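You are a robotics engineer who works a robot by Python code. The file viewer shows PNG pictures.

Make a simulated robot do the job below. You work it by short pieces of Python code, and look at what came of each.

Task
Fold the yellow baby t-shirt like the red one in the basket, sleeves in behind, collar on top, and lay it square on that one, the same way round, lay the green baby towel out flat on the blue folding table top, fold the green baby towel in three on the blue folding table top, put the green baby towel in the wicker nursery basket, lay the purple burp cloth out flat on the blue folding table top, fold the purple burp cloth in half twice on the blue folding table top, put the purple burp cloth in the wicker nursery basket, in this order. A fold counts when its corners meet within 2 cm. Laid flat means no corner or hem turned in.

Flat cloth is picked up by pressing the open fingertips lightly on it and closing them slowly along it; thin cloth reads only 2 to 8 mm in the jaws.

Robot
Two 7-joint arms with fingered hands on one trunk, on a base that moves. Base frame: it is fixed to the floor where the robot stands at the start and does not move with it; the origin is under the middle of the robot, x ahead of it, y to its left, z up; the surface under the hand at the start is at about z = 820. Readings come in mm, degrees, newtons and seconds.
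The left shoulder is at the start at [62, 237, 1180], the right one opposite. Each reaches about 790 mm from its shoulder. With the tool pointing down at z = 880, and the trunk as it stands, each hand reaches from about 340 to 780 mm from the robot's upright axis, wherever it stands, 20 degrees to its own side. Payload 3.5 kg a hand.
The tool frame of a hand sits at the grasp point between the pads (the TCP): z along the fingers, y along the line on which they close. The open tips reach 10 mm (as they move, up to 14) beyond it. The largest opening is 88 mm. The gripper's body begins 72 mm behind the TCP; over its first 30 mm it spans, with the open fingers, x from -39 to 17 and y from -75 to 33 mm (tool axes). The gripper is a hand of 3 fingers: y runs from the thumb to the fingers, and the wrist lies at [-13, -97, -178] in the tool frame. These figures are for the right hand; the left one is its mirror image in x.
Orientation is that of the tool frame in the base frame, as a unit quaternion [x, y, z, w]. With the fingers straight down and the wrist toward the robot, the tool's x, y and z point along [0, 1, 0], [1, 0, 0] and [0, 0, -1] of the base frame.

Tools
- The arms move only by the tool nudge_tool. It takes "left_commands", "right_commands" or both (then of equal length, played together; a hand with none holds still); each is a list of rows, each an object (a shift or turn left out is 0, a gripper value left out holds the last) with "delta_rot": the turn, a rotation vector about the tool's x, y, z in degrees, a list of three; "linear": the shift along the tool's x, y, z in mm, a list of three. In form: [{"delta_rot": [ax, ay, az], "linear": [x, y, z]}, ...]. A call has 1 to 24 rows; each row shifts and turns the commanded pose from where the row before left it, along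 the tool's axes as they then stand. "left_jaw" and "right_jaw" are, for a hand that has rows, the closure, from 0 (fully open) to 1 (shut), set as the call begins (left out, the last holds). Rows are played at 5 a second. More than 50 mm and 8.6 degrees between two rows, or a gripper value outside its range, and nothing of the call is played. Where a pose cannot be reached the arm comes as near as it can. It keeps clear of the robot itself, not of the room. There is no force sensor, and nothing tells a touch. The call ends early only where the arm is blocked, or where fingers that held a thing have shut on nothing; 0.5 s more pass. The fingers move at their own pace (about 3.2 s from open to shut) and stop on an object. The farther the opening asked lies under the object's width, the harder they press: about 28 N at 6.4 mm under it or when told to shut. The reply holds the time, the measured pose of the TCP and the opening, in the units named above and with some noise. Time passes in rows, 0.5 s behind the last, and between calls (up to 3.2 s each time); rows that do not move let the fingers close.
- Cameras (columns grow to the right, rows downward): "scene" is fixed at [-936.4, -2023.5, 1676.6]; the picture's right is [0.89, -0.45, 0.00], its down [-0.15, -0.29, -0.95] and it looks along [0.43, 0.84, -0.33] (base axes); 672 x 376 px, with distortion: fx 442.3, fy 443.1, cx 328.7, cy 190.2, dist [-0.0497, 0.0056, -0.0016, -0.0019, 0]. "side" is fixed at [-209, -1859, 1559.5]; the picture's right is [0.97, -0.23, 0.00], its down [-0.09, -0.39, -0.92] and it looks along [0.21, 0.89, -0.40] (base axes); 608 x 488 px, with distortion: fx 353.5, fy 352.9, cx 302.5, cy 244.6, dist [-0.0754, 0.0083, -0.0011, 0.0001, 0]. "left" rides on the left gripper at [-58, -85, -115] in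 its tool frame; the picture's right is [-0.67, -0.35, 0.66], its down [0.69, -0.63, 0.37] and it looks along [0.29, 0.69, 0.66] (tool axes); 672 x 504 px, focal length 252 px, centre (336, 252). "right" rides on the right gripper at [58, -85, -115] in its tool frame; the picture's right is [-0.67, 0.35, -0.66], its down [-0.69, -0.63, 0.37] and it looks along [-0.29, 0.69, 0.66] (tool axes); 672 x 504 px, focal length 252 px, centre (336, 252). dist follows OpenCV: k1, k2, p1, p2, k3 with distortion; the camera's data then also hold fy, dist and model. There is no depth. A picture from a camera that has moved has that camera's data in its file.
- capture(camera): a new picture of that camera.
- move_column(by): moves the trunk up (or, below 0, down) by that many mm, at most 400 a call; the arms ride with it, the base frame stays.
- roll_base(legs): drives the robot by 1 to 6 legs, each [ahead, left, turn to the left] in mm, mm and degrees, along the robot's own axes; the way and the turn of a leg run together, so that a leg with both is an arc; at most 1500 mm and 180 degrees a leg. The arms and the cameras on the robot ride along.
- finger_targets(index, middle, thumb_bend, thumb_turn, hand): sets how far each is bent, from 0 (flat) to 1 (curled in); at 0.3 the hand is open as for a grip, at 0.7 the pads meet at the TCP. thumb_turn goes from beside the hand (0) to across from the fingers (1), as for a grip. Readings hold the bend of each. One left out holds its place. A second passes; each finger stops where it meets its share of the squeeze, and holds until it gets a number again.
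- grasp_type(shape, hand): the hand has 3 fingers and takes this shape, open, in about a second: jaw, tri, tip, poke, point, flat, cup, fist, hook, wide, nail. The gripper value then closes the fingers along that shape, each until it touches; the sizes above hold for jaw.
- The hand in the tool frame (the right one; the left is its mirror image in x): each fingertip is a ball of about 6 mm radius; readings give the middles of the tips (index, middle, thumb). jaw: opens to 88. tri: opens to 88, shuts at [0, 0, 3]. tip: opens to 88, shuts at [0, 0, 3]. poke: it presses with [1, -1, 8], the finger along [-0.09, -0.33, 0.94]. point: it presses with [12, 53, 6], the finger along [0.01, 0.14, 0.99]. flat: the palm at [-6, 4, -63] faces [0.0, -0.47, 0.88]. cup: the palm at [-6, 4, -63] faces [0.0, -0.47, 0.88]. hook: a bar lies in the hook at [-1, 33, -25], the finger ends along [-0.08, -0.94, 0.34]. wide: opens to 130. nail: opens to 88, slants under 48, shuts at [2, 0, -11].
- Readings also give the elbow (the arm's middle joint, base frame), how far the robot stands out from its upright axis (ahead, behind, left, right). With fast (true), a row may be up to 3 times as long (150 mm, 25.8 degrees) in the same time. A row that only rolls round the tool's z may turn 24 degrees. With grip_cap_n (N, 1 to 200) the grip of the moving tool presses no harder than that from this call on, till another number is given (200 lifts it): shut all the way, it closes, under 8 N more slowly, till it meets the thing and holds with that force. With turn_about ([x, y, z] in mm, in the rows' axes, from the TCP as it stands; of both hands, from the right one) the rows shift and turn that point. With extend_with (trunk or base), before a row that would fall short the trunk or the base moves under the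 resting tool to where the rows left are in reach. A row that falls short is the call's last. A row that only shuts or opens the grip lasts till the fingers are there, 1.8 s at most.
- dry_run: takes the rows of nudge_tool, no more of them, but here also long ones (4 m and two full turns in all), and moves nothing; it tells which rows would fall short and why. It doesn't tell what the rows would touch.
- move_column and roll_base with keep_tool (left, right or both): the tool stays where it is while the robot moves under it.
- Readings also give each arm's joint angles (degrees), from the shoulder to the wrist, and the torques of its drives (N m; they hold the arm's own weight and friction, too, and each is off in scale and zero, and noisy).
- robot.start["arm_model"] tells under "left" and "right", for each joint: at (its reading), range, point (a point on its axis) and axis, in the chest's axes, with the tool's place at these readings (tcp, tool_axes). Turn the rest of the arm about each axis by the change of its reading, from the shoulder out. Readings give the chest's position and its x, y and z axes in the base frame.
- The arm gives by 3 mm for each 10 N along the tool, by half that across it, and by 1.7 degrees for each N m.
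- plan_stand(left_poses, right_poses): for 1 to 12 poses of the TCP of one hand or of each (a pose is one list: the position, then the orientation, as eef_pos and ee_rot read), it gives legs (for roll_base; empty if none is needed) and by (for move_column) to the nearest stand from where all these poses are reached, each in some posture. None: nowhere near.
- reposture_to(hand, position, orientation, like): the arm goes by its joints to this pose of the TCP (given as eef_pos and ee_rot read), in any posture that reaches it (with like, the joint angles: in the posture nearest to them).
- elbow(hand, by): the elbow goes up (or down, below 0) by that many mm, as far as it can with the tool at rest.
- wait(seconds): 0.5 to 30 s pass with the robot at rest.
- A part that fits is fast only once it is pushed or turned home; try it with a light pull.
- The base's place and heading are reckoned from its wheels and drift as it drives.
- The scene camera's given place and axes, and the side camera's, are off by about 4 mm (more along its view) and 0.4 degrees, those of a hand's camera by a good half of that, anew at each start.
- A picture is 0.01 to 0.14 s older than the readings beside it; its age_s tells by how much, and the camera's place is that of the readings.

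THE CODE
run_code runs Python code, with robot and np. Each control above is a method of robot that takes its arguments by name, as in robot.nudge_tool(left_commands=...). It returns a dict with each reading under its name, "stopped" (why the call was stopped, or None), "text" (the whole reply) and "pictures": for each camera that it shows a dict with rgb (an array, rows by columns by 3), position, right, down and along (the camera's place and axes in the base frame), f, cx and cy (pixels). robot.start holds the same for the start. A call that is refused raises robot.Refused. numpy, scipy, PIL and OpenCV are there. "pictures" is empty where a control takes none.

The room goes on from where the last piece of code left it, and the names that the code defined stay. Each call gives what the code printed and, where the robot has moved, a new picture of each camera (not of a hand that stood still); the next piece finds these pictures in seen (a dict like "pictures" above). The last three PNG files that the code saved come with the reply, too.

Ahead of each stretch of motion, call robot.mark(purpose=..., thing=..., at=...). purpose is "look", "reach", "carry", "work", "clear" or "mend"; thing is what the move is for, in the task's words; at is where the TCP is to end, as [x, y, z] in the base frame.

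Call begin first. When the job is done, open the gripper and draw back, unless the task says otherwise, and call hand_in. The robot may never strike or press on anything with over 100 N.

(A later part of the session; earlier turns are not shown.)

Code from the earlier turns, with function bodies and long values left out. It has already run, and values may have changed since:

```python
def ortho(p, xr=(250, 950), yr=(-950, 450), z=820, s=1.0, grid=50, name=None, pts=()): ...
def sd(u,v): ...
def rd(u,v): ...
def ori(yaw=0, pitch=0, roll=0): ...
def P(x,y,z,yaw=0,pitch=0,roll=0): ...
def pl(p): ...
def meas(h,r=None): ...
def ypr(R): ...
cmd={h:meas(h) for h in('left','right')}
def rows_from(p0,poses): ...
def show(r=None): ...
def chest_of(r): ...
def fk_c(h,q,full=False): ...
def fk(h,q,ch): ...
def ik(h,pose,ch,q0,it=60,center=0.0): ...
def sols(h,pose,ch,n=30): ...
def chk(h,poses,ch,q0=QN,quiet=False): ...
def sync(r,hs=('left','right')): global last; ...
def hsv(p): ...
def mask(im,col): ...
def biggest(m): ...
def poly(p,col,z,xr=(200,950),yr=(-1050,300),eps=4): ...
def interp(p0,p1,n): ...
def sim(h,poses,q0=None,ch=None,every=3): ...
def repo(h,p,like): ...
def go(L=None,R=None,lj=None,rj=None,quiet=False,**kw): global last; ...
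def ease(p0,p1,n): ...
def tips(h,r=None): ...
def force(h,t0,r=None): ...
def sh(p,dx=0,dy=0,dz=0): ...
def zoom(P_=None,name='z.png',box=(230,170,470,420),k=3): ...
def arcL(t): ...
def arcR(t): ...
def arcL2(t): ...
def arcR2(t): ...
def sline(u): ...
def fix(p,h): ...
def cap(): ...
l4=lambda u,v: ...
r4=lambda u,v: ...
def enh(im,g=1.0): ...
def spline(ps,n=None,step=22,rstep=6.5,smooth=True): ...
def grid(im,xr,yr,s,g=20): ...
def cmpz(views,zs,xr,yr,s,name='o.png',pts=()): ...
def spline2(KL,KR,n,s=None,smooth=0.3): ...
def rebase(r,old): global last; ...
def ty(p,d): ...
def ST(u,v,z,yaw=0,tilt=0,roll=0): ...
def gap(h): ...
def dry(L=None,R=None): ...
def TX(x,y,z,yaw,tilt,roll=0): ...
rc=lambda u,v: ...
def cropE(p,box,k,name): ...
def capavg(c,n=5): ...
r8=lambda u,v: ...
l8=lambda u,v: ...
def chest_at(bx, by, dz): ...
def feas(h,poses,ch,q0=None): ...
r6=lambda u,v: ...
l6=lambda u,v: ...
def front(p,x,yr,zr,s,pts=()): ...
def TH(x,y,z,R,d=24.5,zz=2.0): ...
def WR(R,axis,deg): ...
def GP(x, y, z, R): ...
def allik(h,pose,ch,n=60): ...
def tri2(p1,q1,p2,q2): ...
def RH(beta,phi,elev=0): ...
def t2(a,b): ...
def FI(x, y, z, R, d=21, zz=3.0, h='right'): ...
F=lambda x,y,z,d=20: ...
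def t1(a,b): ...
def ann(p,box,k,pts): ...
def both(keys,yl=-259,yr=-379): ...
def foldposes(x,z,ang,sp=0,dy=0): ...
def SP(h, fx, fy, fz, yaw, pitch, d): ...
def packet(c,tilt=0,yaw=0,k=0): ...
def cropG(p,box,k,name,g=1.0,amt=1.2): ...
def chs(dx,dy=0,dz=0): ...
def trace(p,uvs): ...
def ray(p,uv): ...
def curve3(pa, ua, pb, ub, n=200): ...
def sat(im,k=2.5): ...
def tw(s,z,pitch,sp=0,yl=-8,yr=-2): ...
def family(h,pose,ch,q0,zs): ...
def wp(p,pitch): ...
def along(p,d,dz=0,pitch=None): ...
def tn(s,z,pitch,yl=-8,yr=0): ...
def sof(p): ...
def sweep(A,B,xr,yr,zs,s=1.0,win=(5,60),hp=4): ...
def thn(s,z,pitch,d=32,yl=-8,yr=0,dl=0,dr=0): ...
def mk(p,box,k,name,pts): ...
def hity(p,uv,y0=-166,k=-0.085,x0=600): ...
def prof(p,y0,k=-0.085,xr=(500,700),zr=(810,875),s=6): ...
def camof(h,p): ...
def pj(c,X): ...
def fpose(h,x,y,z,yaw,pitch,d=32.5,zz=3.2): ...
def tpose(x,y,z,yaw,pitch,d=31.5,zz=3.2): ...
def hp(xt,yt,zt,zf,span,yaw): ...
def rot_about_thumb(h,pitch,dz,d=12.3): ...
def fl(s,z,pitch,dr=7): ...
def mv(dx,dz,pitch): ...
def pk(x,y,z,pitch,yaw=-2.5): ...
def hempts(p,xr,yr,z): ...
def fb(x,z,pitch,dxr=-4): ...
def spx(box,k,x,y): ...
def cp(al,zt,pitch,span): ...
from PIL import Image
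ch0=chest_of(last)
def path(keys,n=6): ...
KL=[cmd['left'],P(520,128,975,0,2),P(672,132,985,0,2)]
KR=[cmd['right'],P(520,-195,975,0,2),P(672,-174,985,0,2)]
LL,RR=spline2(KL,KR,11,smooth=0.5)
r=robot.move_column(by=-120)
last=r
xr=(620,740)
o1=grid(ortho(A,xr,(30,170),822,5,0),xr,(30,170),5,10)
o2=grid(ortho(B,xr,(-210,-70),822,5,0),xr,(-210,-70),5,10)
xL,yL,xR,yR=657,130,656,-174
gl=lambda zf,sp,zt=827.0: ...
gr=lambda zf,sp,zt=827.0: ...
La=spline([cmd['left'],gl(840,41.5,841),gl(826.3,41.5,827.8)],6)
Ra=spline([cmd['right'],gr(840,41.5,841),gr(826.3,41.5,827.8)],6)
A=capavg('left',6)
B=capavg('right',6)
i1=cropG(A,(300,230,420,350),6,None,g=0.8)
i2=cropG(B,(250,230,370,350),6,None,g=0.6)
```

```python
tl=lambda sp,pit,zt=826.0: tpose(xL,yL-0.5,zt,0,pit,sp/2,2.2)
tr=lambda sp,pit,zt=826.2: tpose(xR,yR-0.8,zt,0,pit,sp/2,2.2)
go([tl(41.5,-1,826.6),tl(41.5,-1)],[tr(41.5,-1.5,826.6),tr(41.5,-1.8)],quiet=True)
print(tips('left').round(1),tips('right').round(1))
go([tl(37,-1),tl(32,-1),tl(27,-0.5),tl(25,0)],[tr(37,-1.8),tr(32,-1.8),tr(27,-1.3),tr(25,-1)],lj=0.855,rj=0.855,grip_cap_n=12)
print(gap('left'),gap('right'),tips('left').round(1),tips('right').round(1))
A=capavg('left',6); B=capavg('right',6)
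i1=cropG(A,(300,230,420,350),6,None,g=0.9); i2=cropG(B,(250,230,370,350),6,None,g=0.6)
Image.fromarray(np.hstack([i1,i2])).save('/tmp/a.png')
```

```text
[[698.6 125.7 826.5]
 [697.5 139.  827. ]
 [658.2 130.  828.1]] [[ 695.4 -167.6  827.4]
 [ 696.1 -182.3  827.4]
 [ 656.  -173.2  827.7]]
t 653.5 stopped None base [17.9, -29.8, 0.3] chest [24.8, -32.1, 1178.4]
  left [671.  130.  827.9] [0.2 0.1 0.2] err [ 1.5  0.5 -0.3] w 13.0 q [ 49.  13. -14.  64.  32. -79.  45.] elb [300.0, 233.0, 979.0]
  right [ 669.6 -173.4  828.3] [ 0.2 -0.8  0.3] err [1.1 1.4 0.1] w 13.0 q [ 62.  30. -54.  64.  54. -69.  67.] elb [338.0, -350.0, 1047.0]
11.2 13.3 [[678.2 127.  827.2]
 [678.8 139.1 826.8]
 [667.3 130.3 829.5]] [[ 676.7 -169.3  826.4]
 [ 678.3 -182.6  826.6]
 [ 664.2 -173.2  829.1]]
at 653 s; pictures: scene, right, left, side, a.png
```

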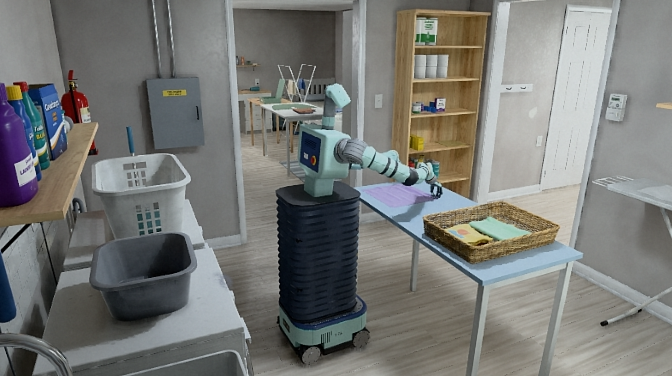

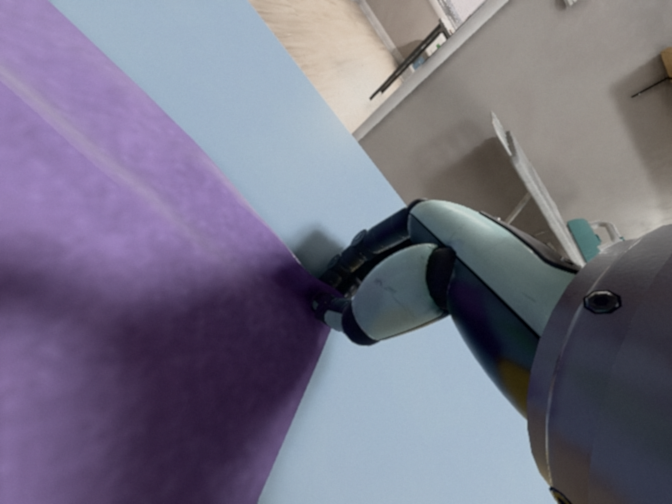

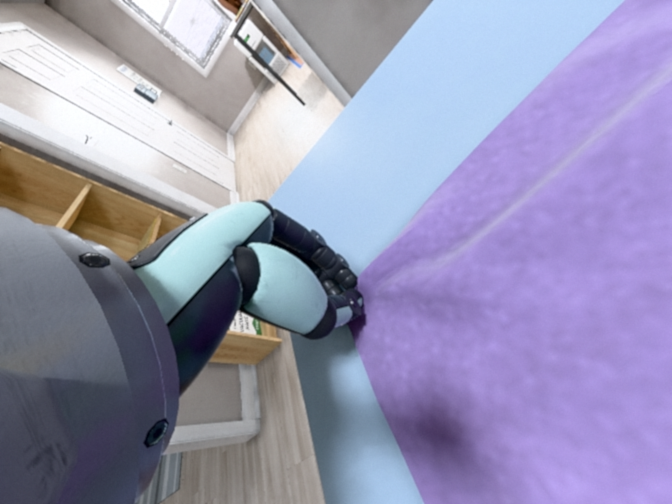

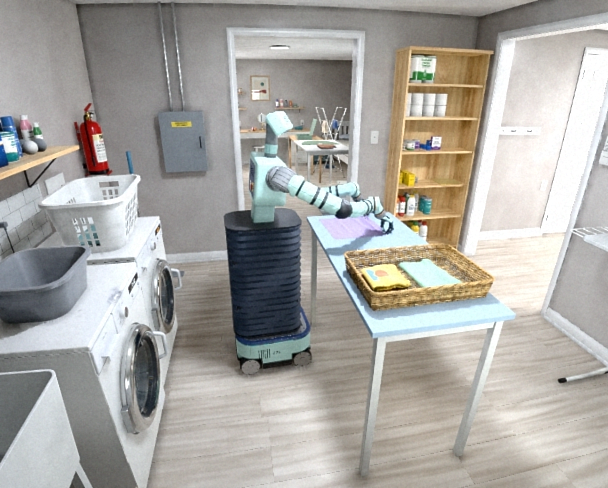

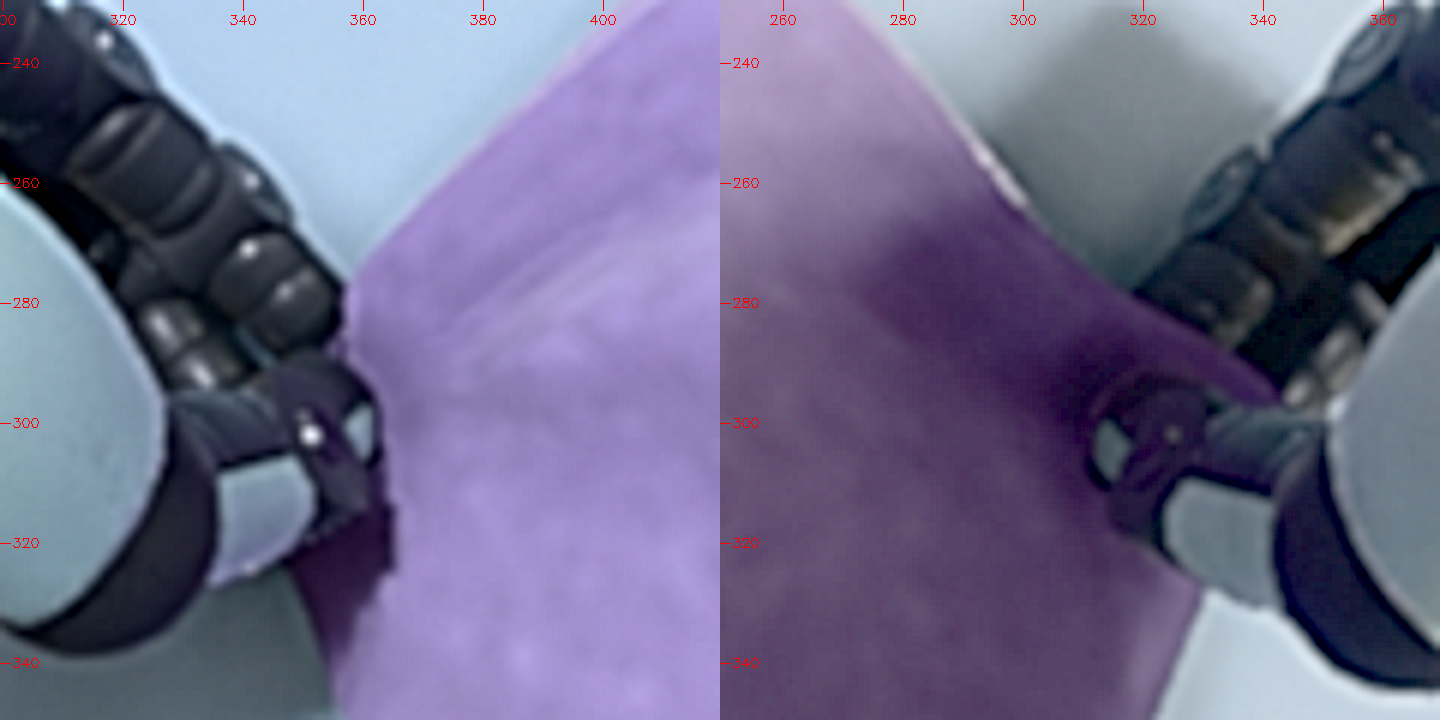

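```python
L1=wp(sh(cmd['left'],dz=0.3),4);R1=wp(sh(cmd['right'],dz=0.3),4)
go(interp(cmd['left'],L1,3),interp(cmd['right'],R1,3),lj=1,rj=1,grip_cap_n=12,quiet=True)
print(gap('left'),gap('right'),tips('left').round(1),tips('right').round(1))
robot.mark(purpose='work',thing='purple burp cloth: first fold, far hem to near hem',at=[364,-171,836])
L2=wp(sh(L1,dx=-10,dz=40),2);R2=wp(sh(R1,dx=-10,dz=40),2)
go(interp(cmd['left'],L2,4),interp(cmd['right'],R2,4))
print(gap('left'),gap('right'),last['left_fingertips'],last['right_fingertips'])
A=capavg('left',6); B=capavg('right',6)
i1=cropG(A,(290,230,450,390),5,None,g=0.9); i2=cropG(B,(220,230,380,390),5,None,g=0.6)
Image.fromarray(np.hstack([i1,i2])).save('/tmp/a.png')
```

```text
8.5 11.7 [[677.2 125.1 826.6]
 [676.1 138.6 827.9]
 [668.  128.8 828.9]] [[ 676.  -167.3  827.7]
 [ 674.8 -183.8  827.7]
 [ 663.6 -172.9  828.7]]
t 655.8 stopped None base [17.9, -29.8, 0.3] chest [25.5, -32.2, 1178.5]
  left [660.6 130.1 867.2] [0.2 2.3 0.1] err [ 1.1  0.6 -1.3] w 5.5 q [ 47.  13. -12.  75.  34. -87.  47.] elb [291.0, 237.0, 970.9]
  right [ 658.  -173.9  866.5] [0.2 2.1 0.2] err [-0.5  0.9 -2. ] w 7.0 q [ 60.  35. -52.  76.  54. -76.  74.] elb [332.0, -373.0, 1052.0]
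7.3 11.4 [[-6.1, 7.5, 1.6], [9.4, 3.3, 0.8], [-0.7, -1.9, 0.2]] [[5.8, 7.7, 2.0], [-9.1, 5.8, 2.1], [0.6, -4.7, 0.1]]
at 656 s; pictures: scene, right, left, side, a.png
```

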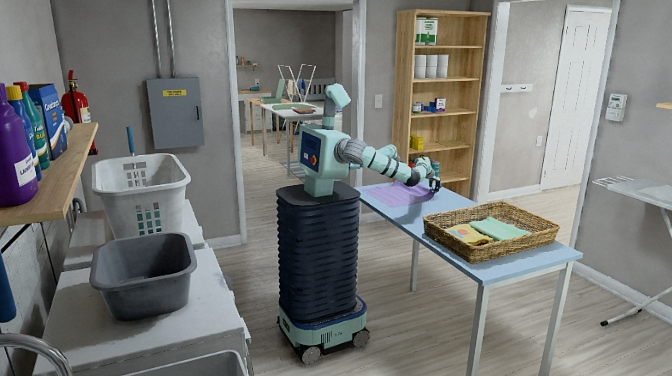

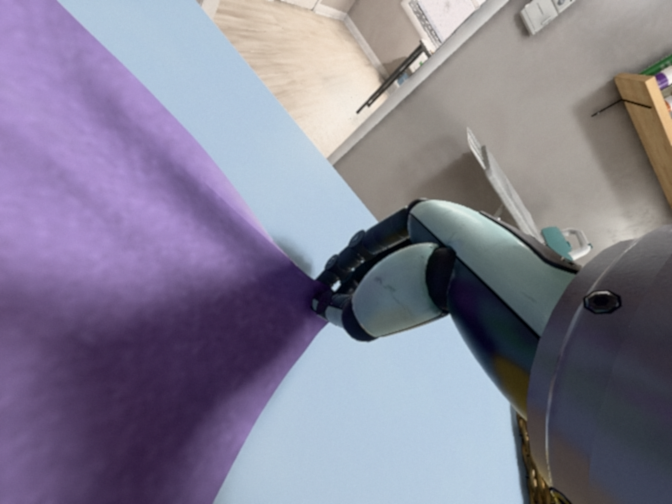

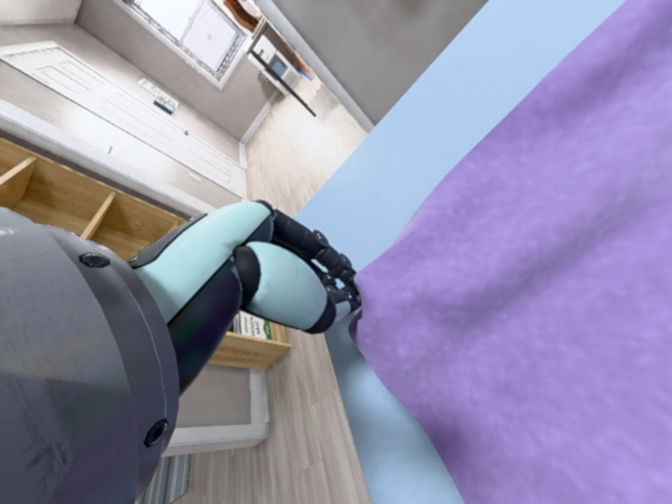

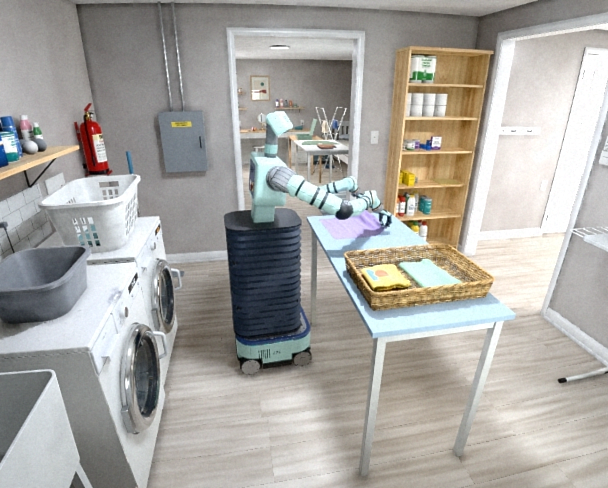

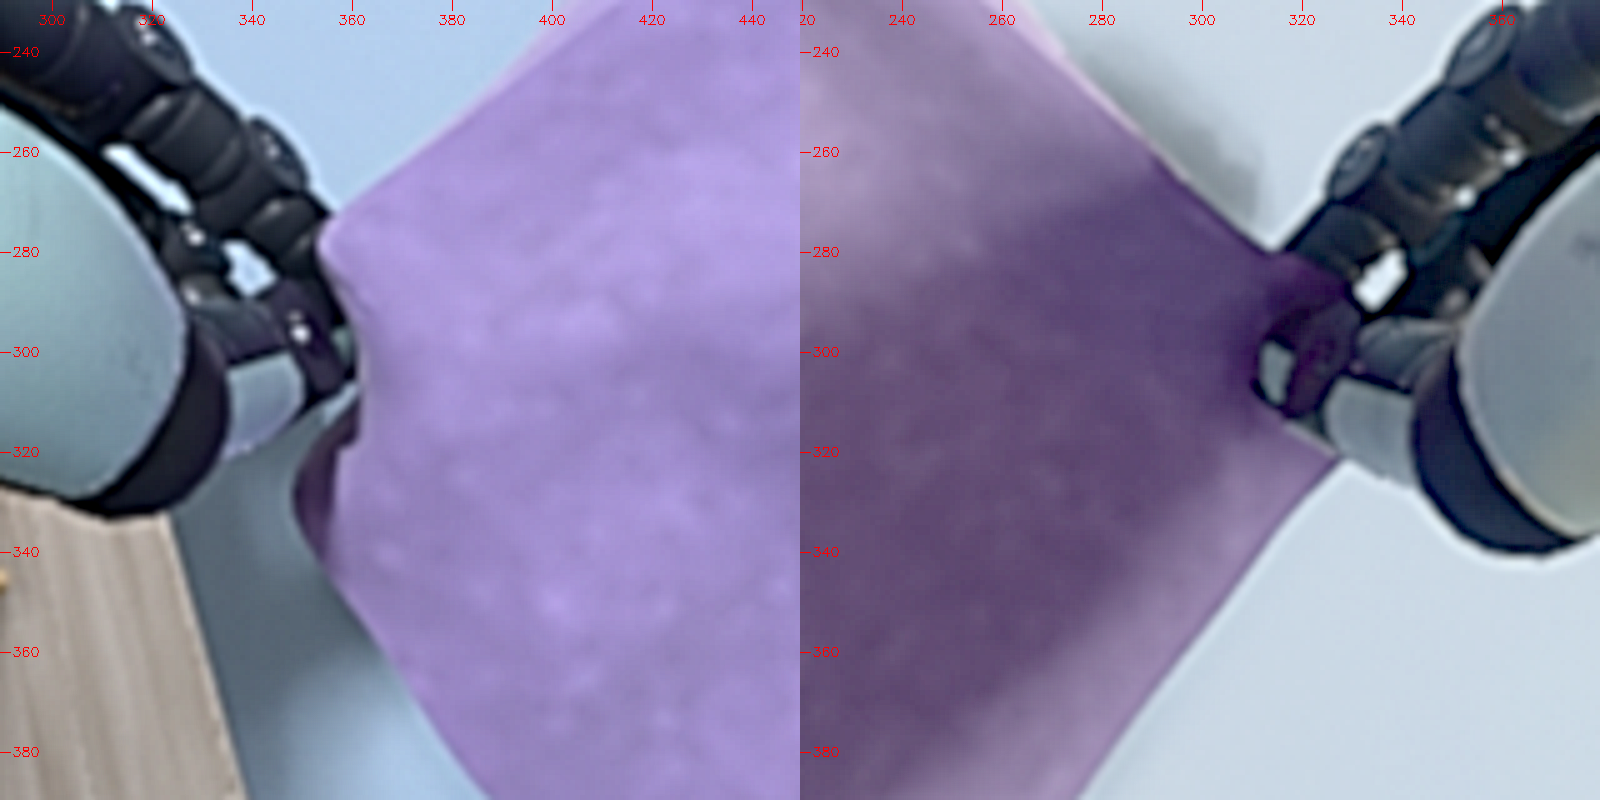

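```python
A=capavg('left',14); C=capavg('scene',12); S=capavg('side',12)
t=tips('left')
mk(A,(325,260,385,340),14,'/tmp/a.png',[(t[0],(255,0,0)),(t[1],(0,255,0)),(t[2],(0,0,255))])
cropG(A,(325,260,385,340),14,'/tmp/a2.png',g=0.55)
i1=cropG(C,(385,160,455,215),12,None); i2=cropG(S,(335,195,405,250),12,None)
Image.fromarray(np.hstack([i1,i2])).save('/tmp/c.png')
```

```text
at 656 s; pictures: a.png, a2.png, c.png
```

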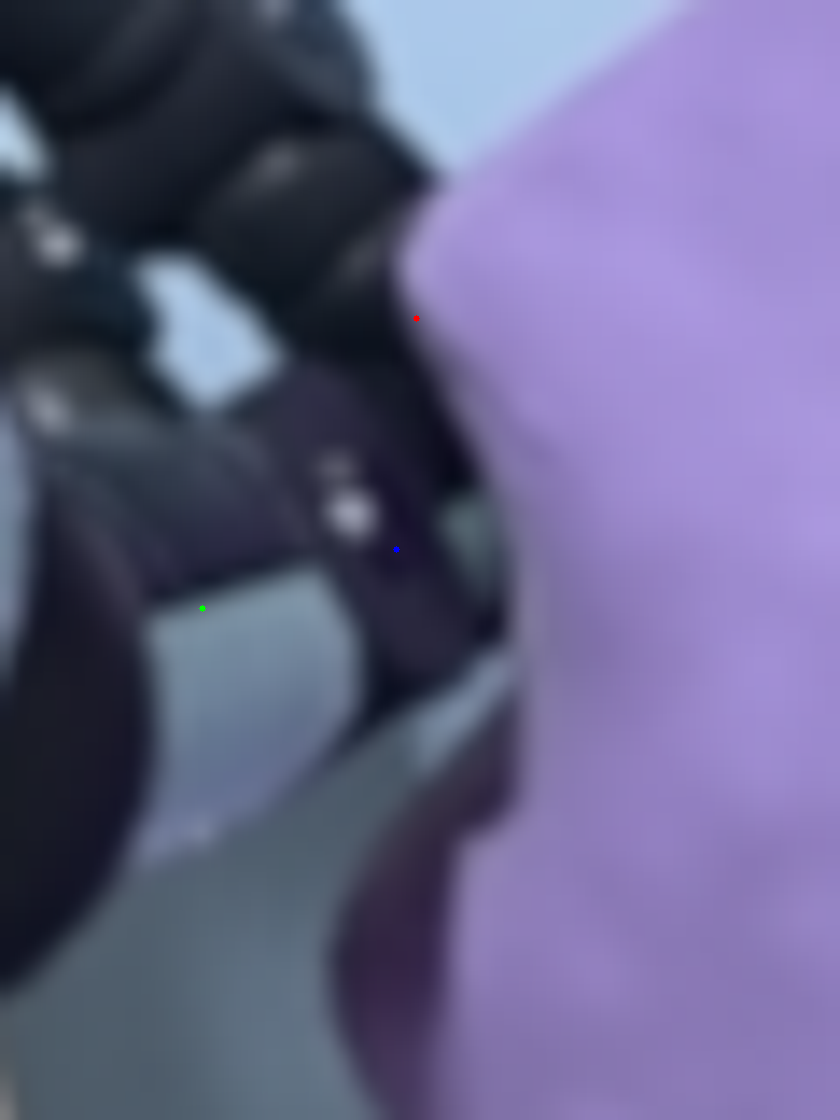

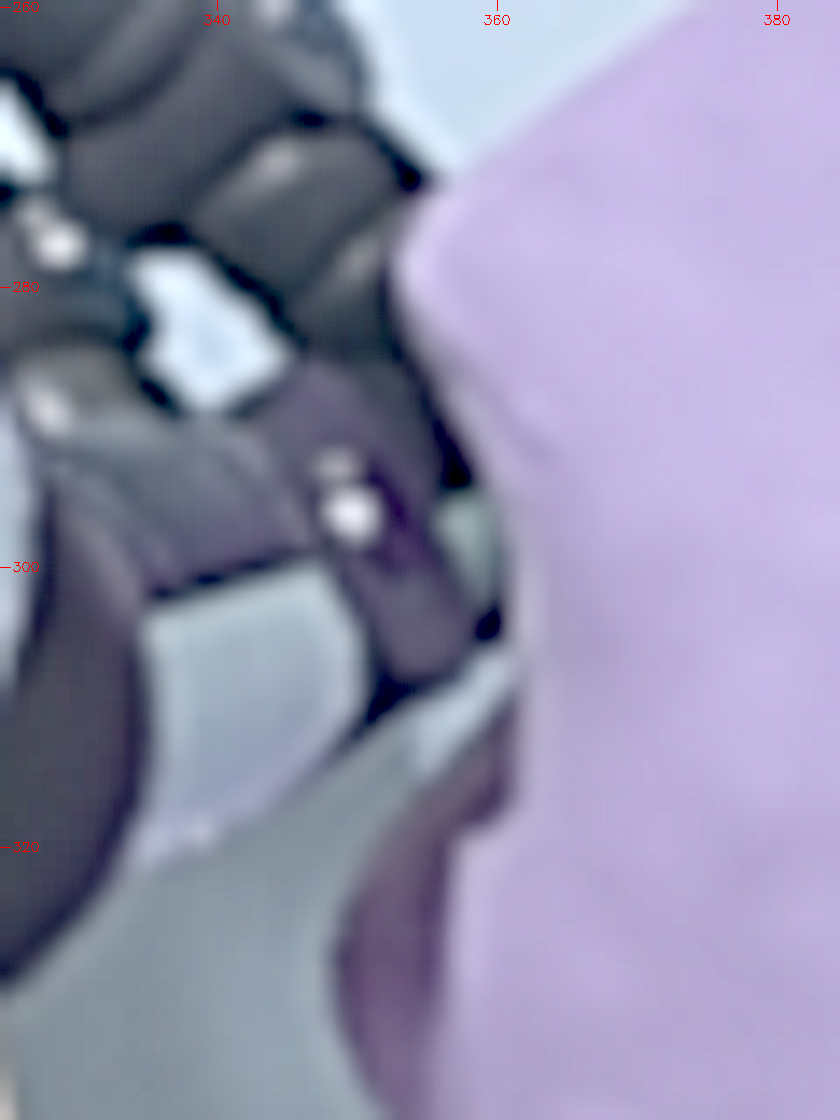

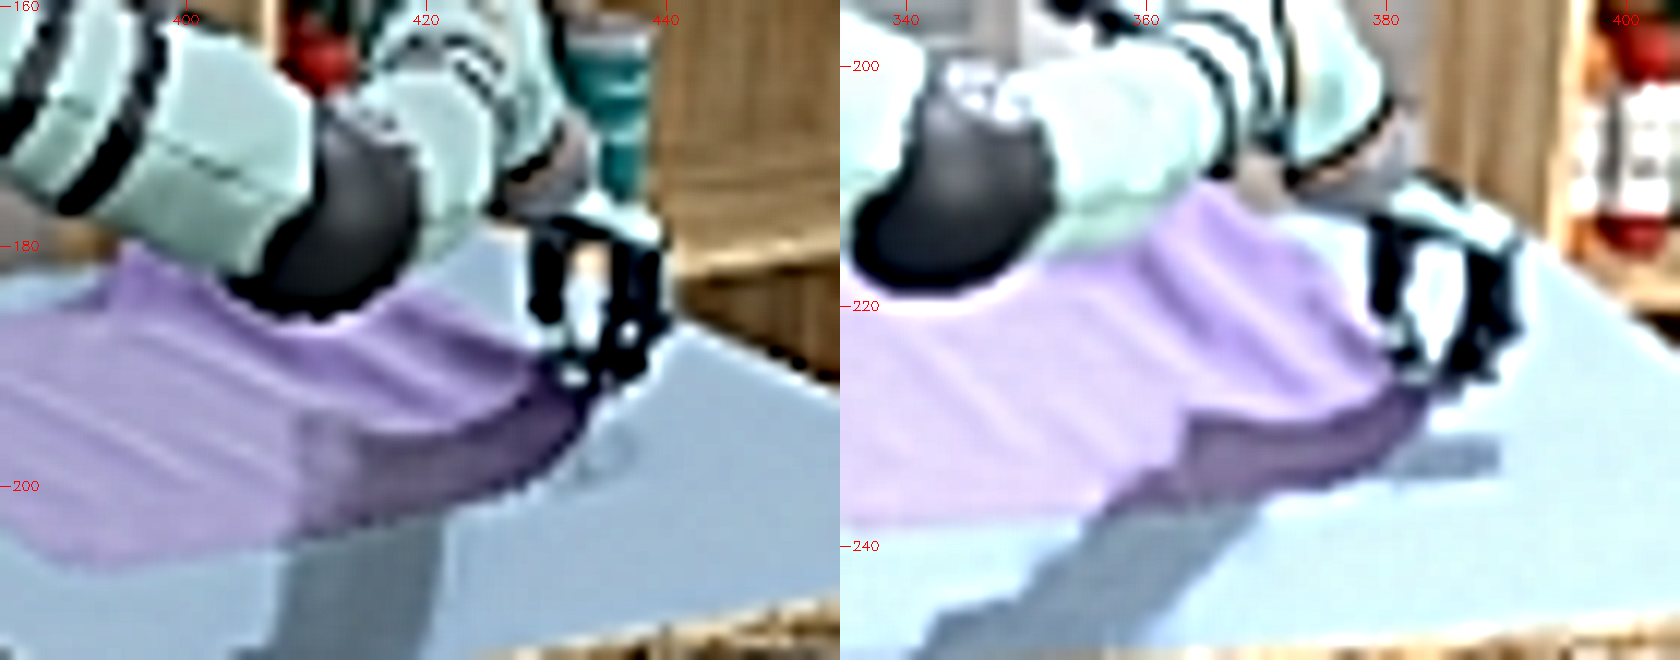

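```python
arc=[(605,935,2),(545,972,2),(485,972,4),(425,938,6),(392,897,8),(377,868,8)]
KL=[cmd['left']]+[P(x+2,130,z,0,p) for x,z,p in arc]
KR=[cmd['right']]+[P(x-2,-173+0.5*i,z,0,p) for i,(x,z,p) in enumerate(arc)]
LL,RR=spline2(KL,KR,22,smooth=0.5)
dry(LL+[P(364,140,838,0,8),P(335,140,838,0,0)],RR+[P(360,-170,838,0,8),P(332,-172,838,0,0)])
sim('left',LL+[P(364,140,838,0,8),P(335,140,838,0,0)],every=4); sim('right',RR+[P(360,-170,838,0,8),P(332,-172,838,0,0)],every=4)
```

```text
every row is in reach
left fingertips at the last pose, as now bent (base frame): [[343.0, 134.0, 833.0], [339.0, 149.0, 834.0], [334.0, 139.0, 835.0]]
right fingertips at the last pose, as now bent (base frame): [[339.0, -166.0, 834.0], [338.0, -181.0, 834.0], [328.0, -171.0, 836.0]]
   left [631.8 129.9 909.8] [0. 2. 0.] q [  45.   12.   -9.   87.   38. -101.   51.] e 0 a 0 elb [286. 235. 962.]
   left [577.6 130.  959.8] [0. 2. 0.] q [  42.    7.   -4.  104.   45. -123.   58.] e 0 a 0 elb [270. 218. 947.]
   left [497. 130. 972.] [0.  3.7 0. ] q [  32.   -0.   -3.  124.   48. -140.   63.] e 0 a 0 elb [222. 190. 915.]
   left [426.5 130.  937.5] [0. 6. 0.] q [  16.    4.  -13.  138.   42. -133.   63.] e 0 a 0 elb [144. 216. 883.]
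   left [388.3 130.  887.2] [0. 8. 0.] q [   4.   15.  -23.  141.   29. -114.   64.] e 0 a 0 elb [ 78. 276. 880.]
   left [335. 140. 838.] [ 0. -0.  0.] q [  -5.   19.  -26.  142.   29. -110.   65.] e 0 a 0 elb [ 25. 297. 888.]
   right [ 628.7 -173.6  909.8] [0. 2. 0.] q [ 60.  40. -49.  88.  59. -86.  80.] e 0 a 0 elb [ 329. -394. 1063.]
   right [ 573.4 -172.7  959.8] [0. 2. 0.] q [  60.   46.  -47.  106.   69. -101.   92.] e 0 a 0 elb [ 319. -423. 1079.]
   right [ 493.  -172.1  972. ] [0.  3.7 0. ] q [  56.   52.  -48.  126.   73. -114.  109.] e 0 a 0 elb [ 299. -452. 1081.]
   right [ 422.5 -171.5  937.5] [0. 6. 0.] q [  48.   53.  -54.  140.   65. -121.  122.] e 0 a 0 elb [ 272. -465. 1054.]
   right [ 384.3 -170.8  887.2] [0. 8. 0.] q [  20.   37.  -42.  142.   40. -121.   99.] e 0 a 0 elb [ 164. -427.  935.]
   right [ 332. -172.  838.] [ 0. -0.  0.] q [  13.   38.  -47.  142.   38. -119.  101.] e 0 a 0 elb [ 125. -435.  928.]
at 656 s; pictures: scene, side
```

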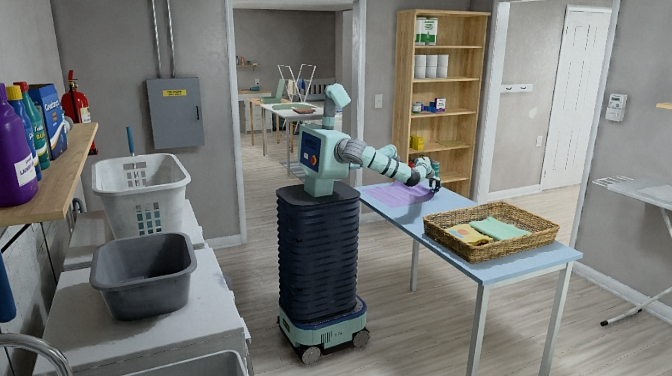

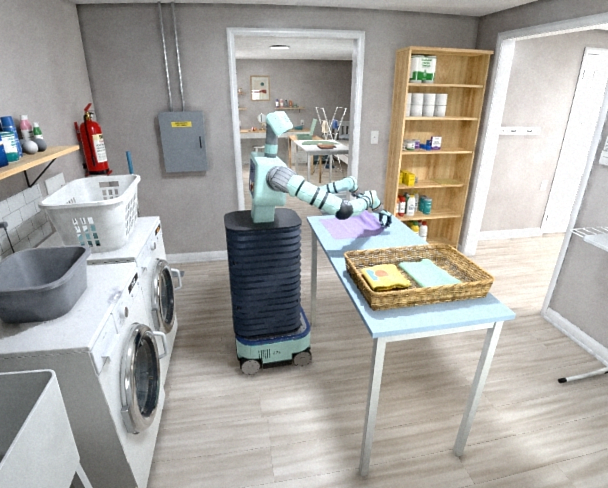

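```python
arc=[(605,935,2),(545,972,1),(485,972,1),(427,938,2),(395,899,3)]
KL=[cmd['left']]+[P(x+2,130+0.5*i,z,0,p) for i,(x,z,p) in enumerate(arc)]
KR=[cmd['right']]+[P(x-2,-173+0.5*i,z,0,p) for i,(x,z,p) in enumerate(arc)]
LL,RR=spline2(KL,KR,22,smooth=0.5)
go(LL,RR)
print(gap('left'),gap('right'),tips('left').round(1),tips('right').round(1))
A=capavg('left',6); B=capavg('right',6)
Image.fromarray(A['rgb']).resize((1344,1008)).save('/tmp/a.png')
Image.fromarray(B['rgb']).resize((1344,1008)).save('/tmp/b.png')
xr=(320,560)
o1=grid(ortho(A,xr,(0,200),822,3.5,0),xr,(0,200),3.5,20); o2=grid(ortho(B,xr,(-240,-40),822,3.5,0),xr,(-240,-40),3.5,20)
Image.fromarray(np.hstack([o1,o2])).save('/tmp/o.png')
```

```text
t 660.9 stopped None base [17.9, -29.8, 0.3] chest [23.6, -32.2, 1178.6]
  left [397.7 132.4 897.1] [0.1 3.  0.1] err [ 0.7  0.4 -1.9] w 5.5 q [  13.   22.  -23.  140.   47. -127.   80.] elb [128.0, 305.0, 896.0]
  right [ 392.4 -171.   897.3] [0.1 3.2 0.2] err [-0.6  0.  -1.7] w 7.0 q [  45.   53.  -60.  141.   60. -119.  124.] elb [256.0, -468.0, 1038.0]
7.3 11.4 [[405.3 126.3 895.9]
 [401.  141.8 896.5]
 [395.8 131.7 896.8]] [[ 400.2 -165.2  895.8]
 [ 398.3 -180.1  895.5]
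 [ 387.7 -170.4  896.9]]
at 661 s; pictures: scene, right, left, side, a.png, b.png, o.png
```

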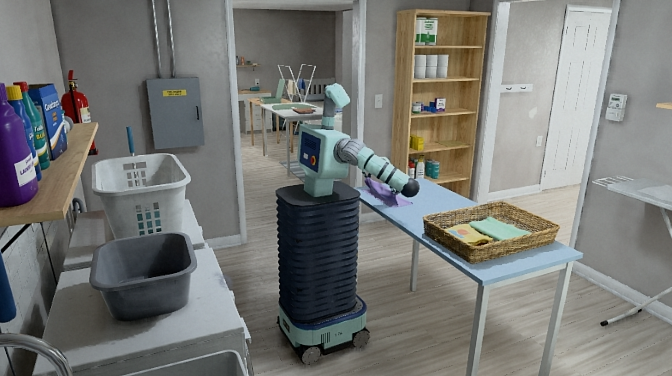

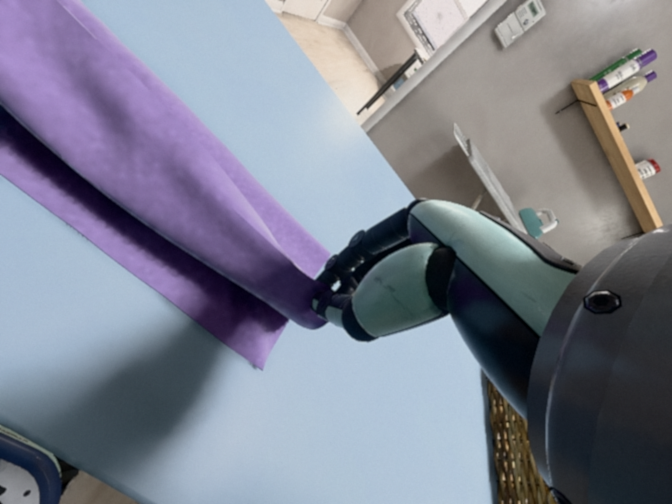

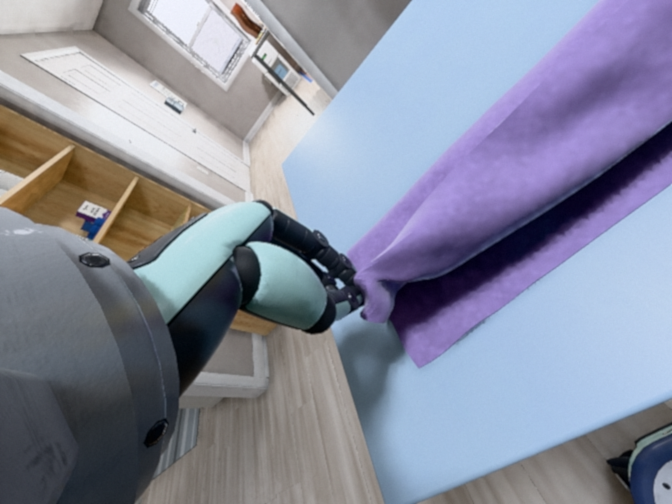

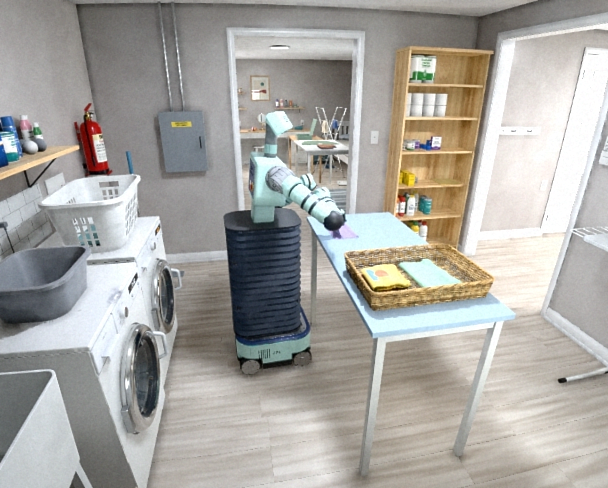

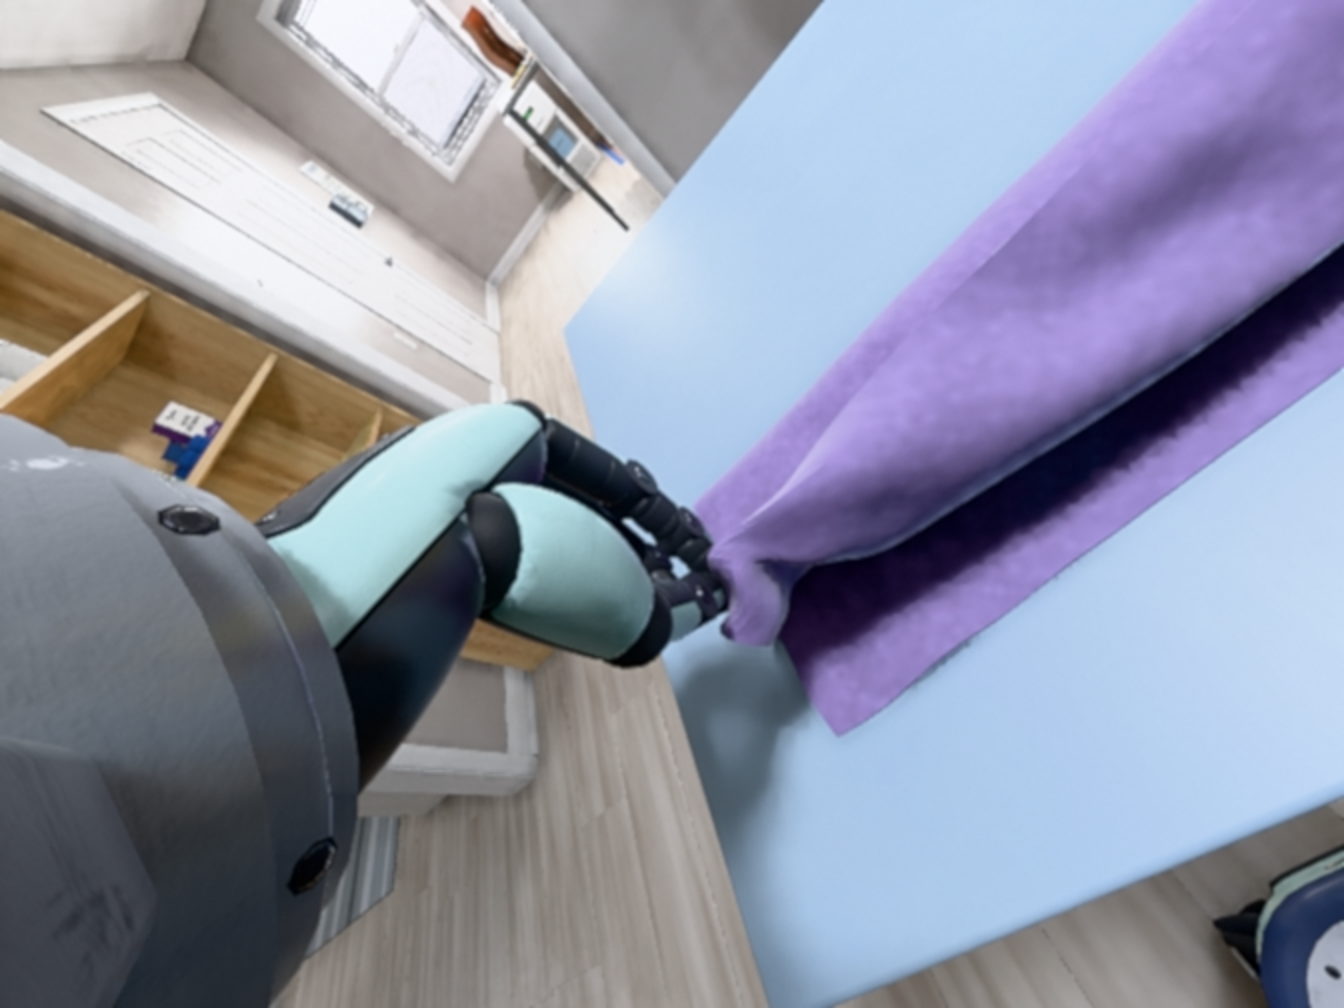

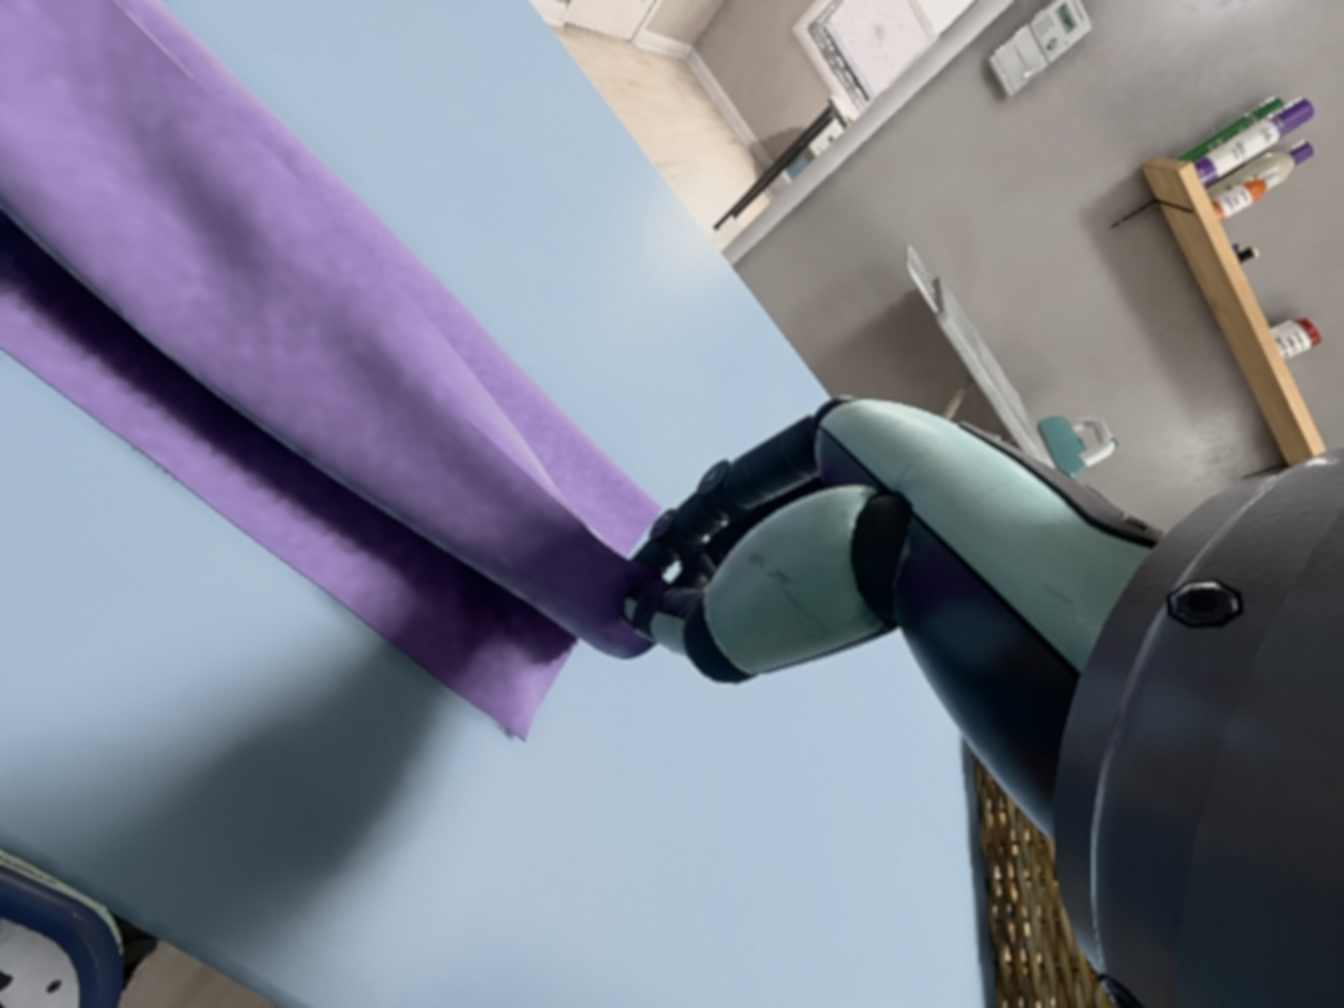

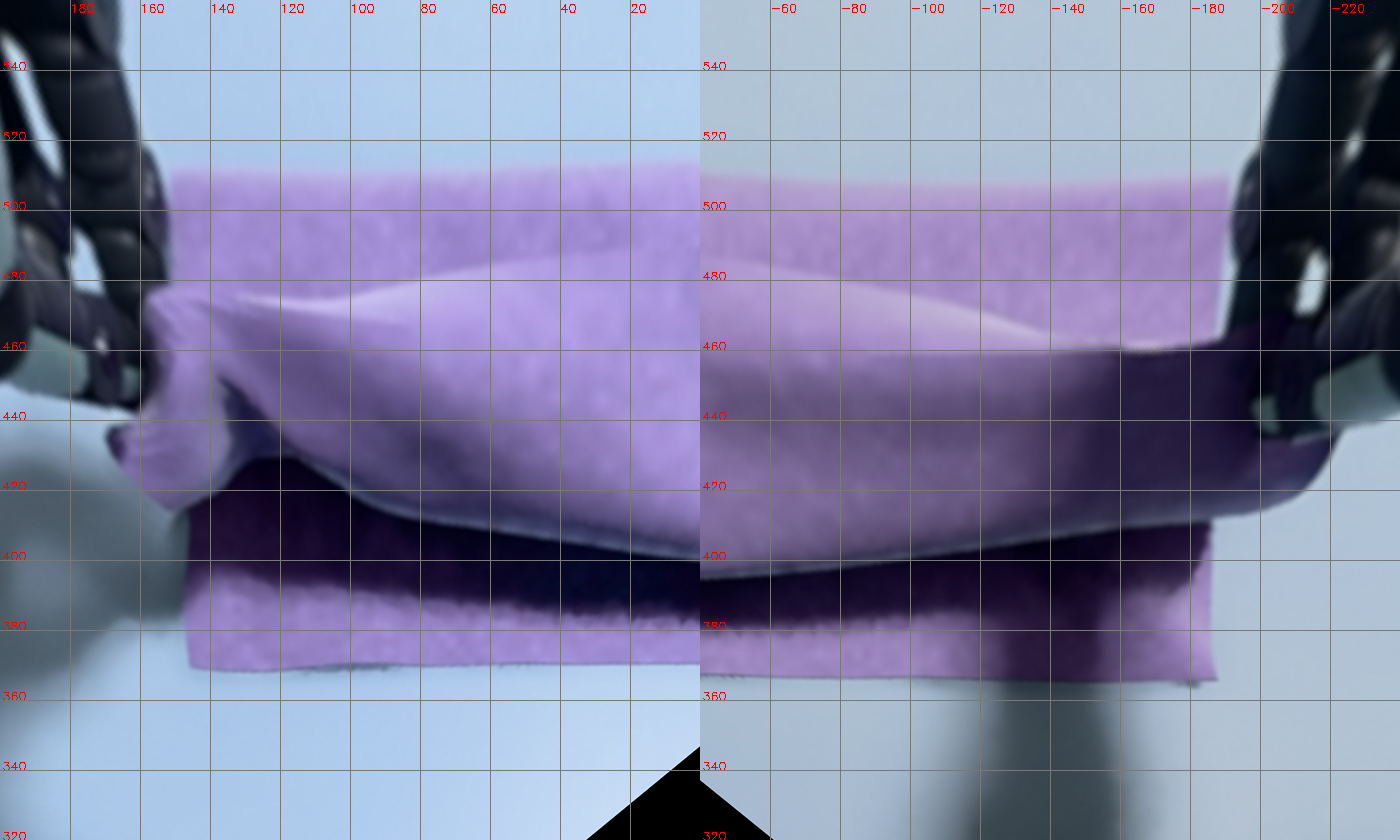

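```python
C=capavg('scene',14); S=capavg('side',14)
i1=cropG(C,(355,165,425,220),12,None); i2=cropG(S,(305,195,375,250),12,None)
Image.fromarray(np.hstack([i1,i2])).save('/tmp/c.png')
A=capavg('left',10); B=capavg('right',10)
i1=cropG(A,(330,200,470,340),6,None,g=0.9); i2=cropG(B,(210,200,350,340),6,None,g=0.6)
Image.fromarray(np.hstack([i1,i2])).save('/tmp/a.png')
print(A['position'],B['position'])
```

```text
[ 307.1   76.3 1008. ] [ 300.7 -113.1 1007. ]
at 661 s; pictures: c.png, a.png
```

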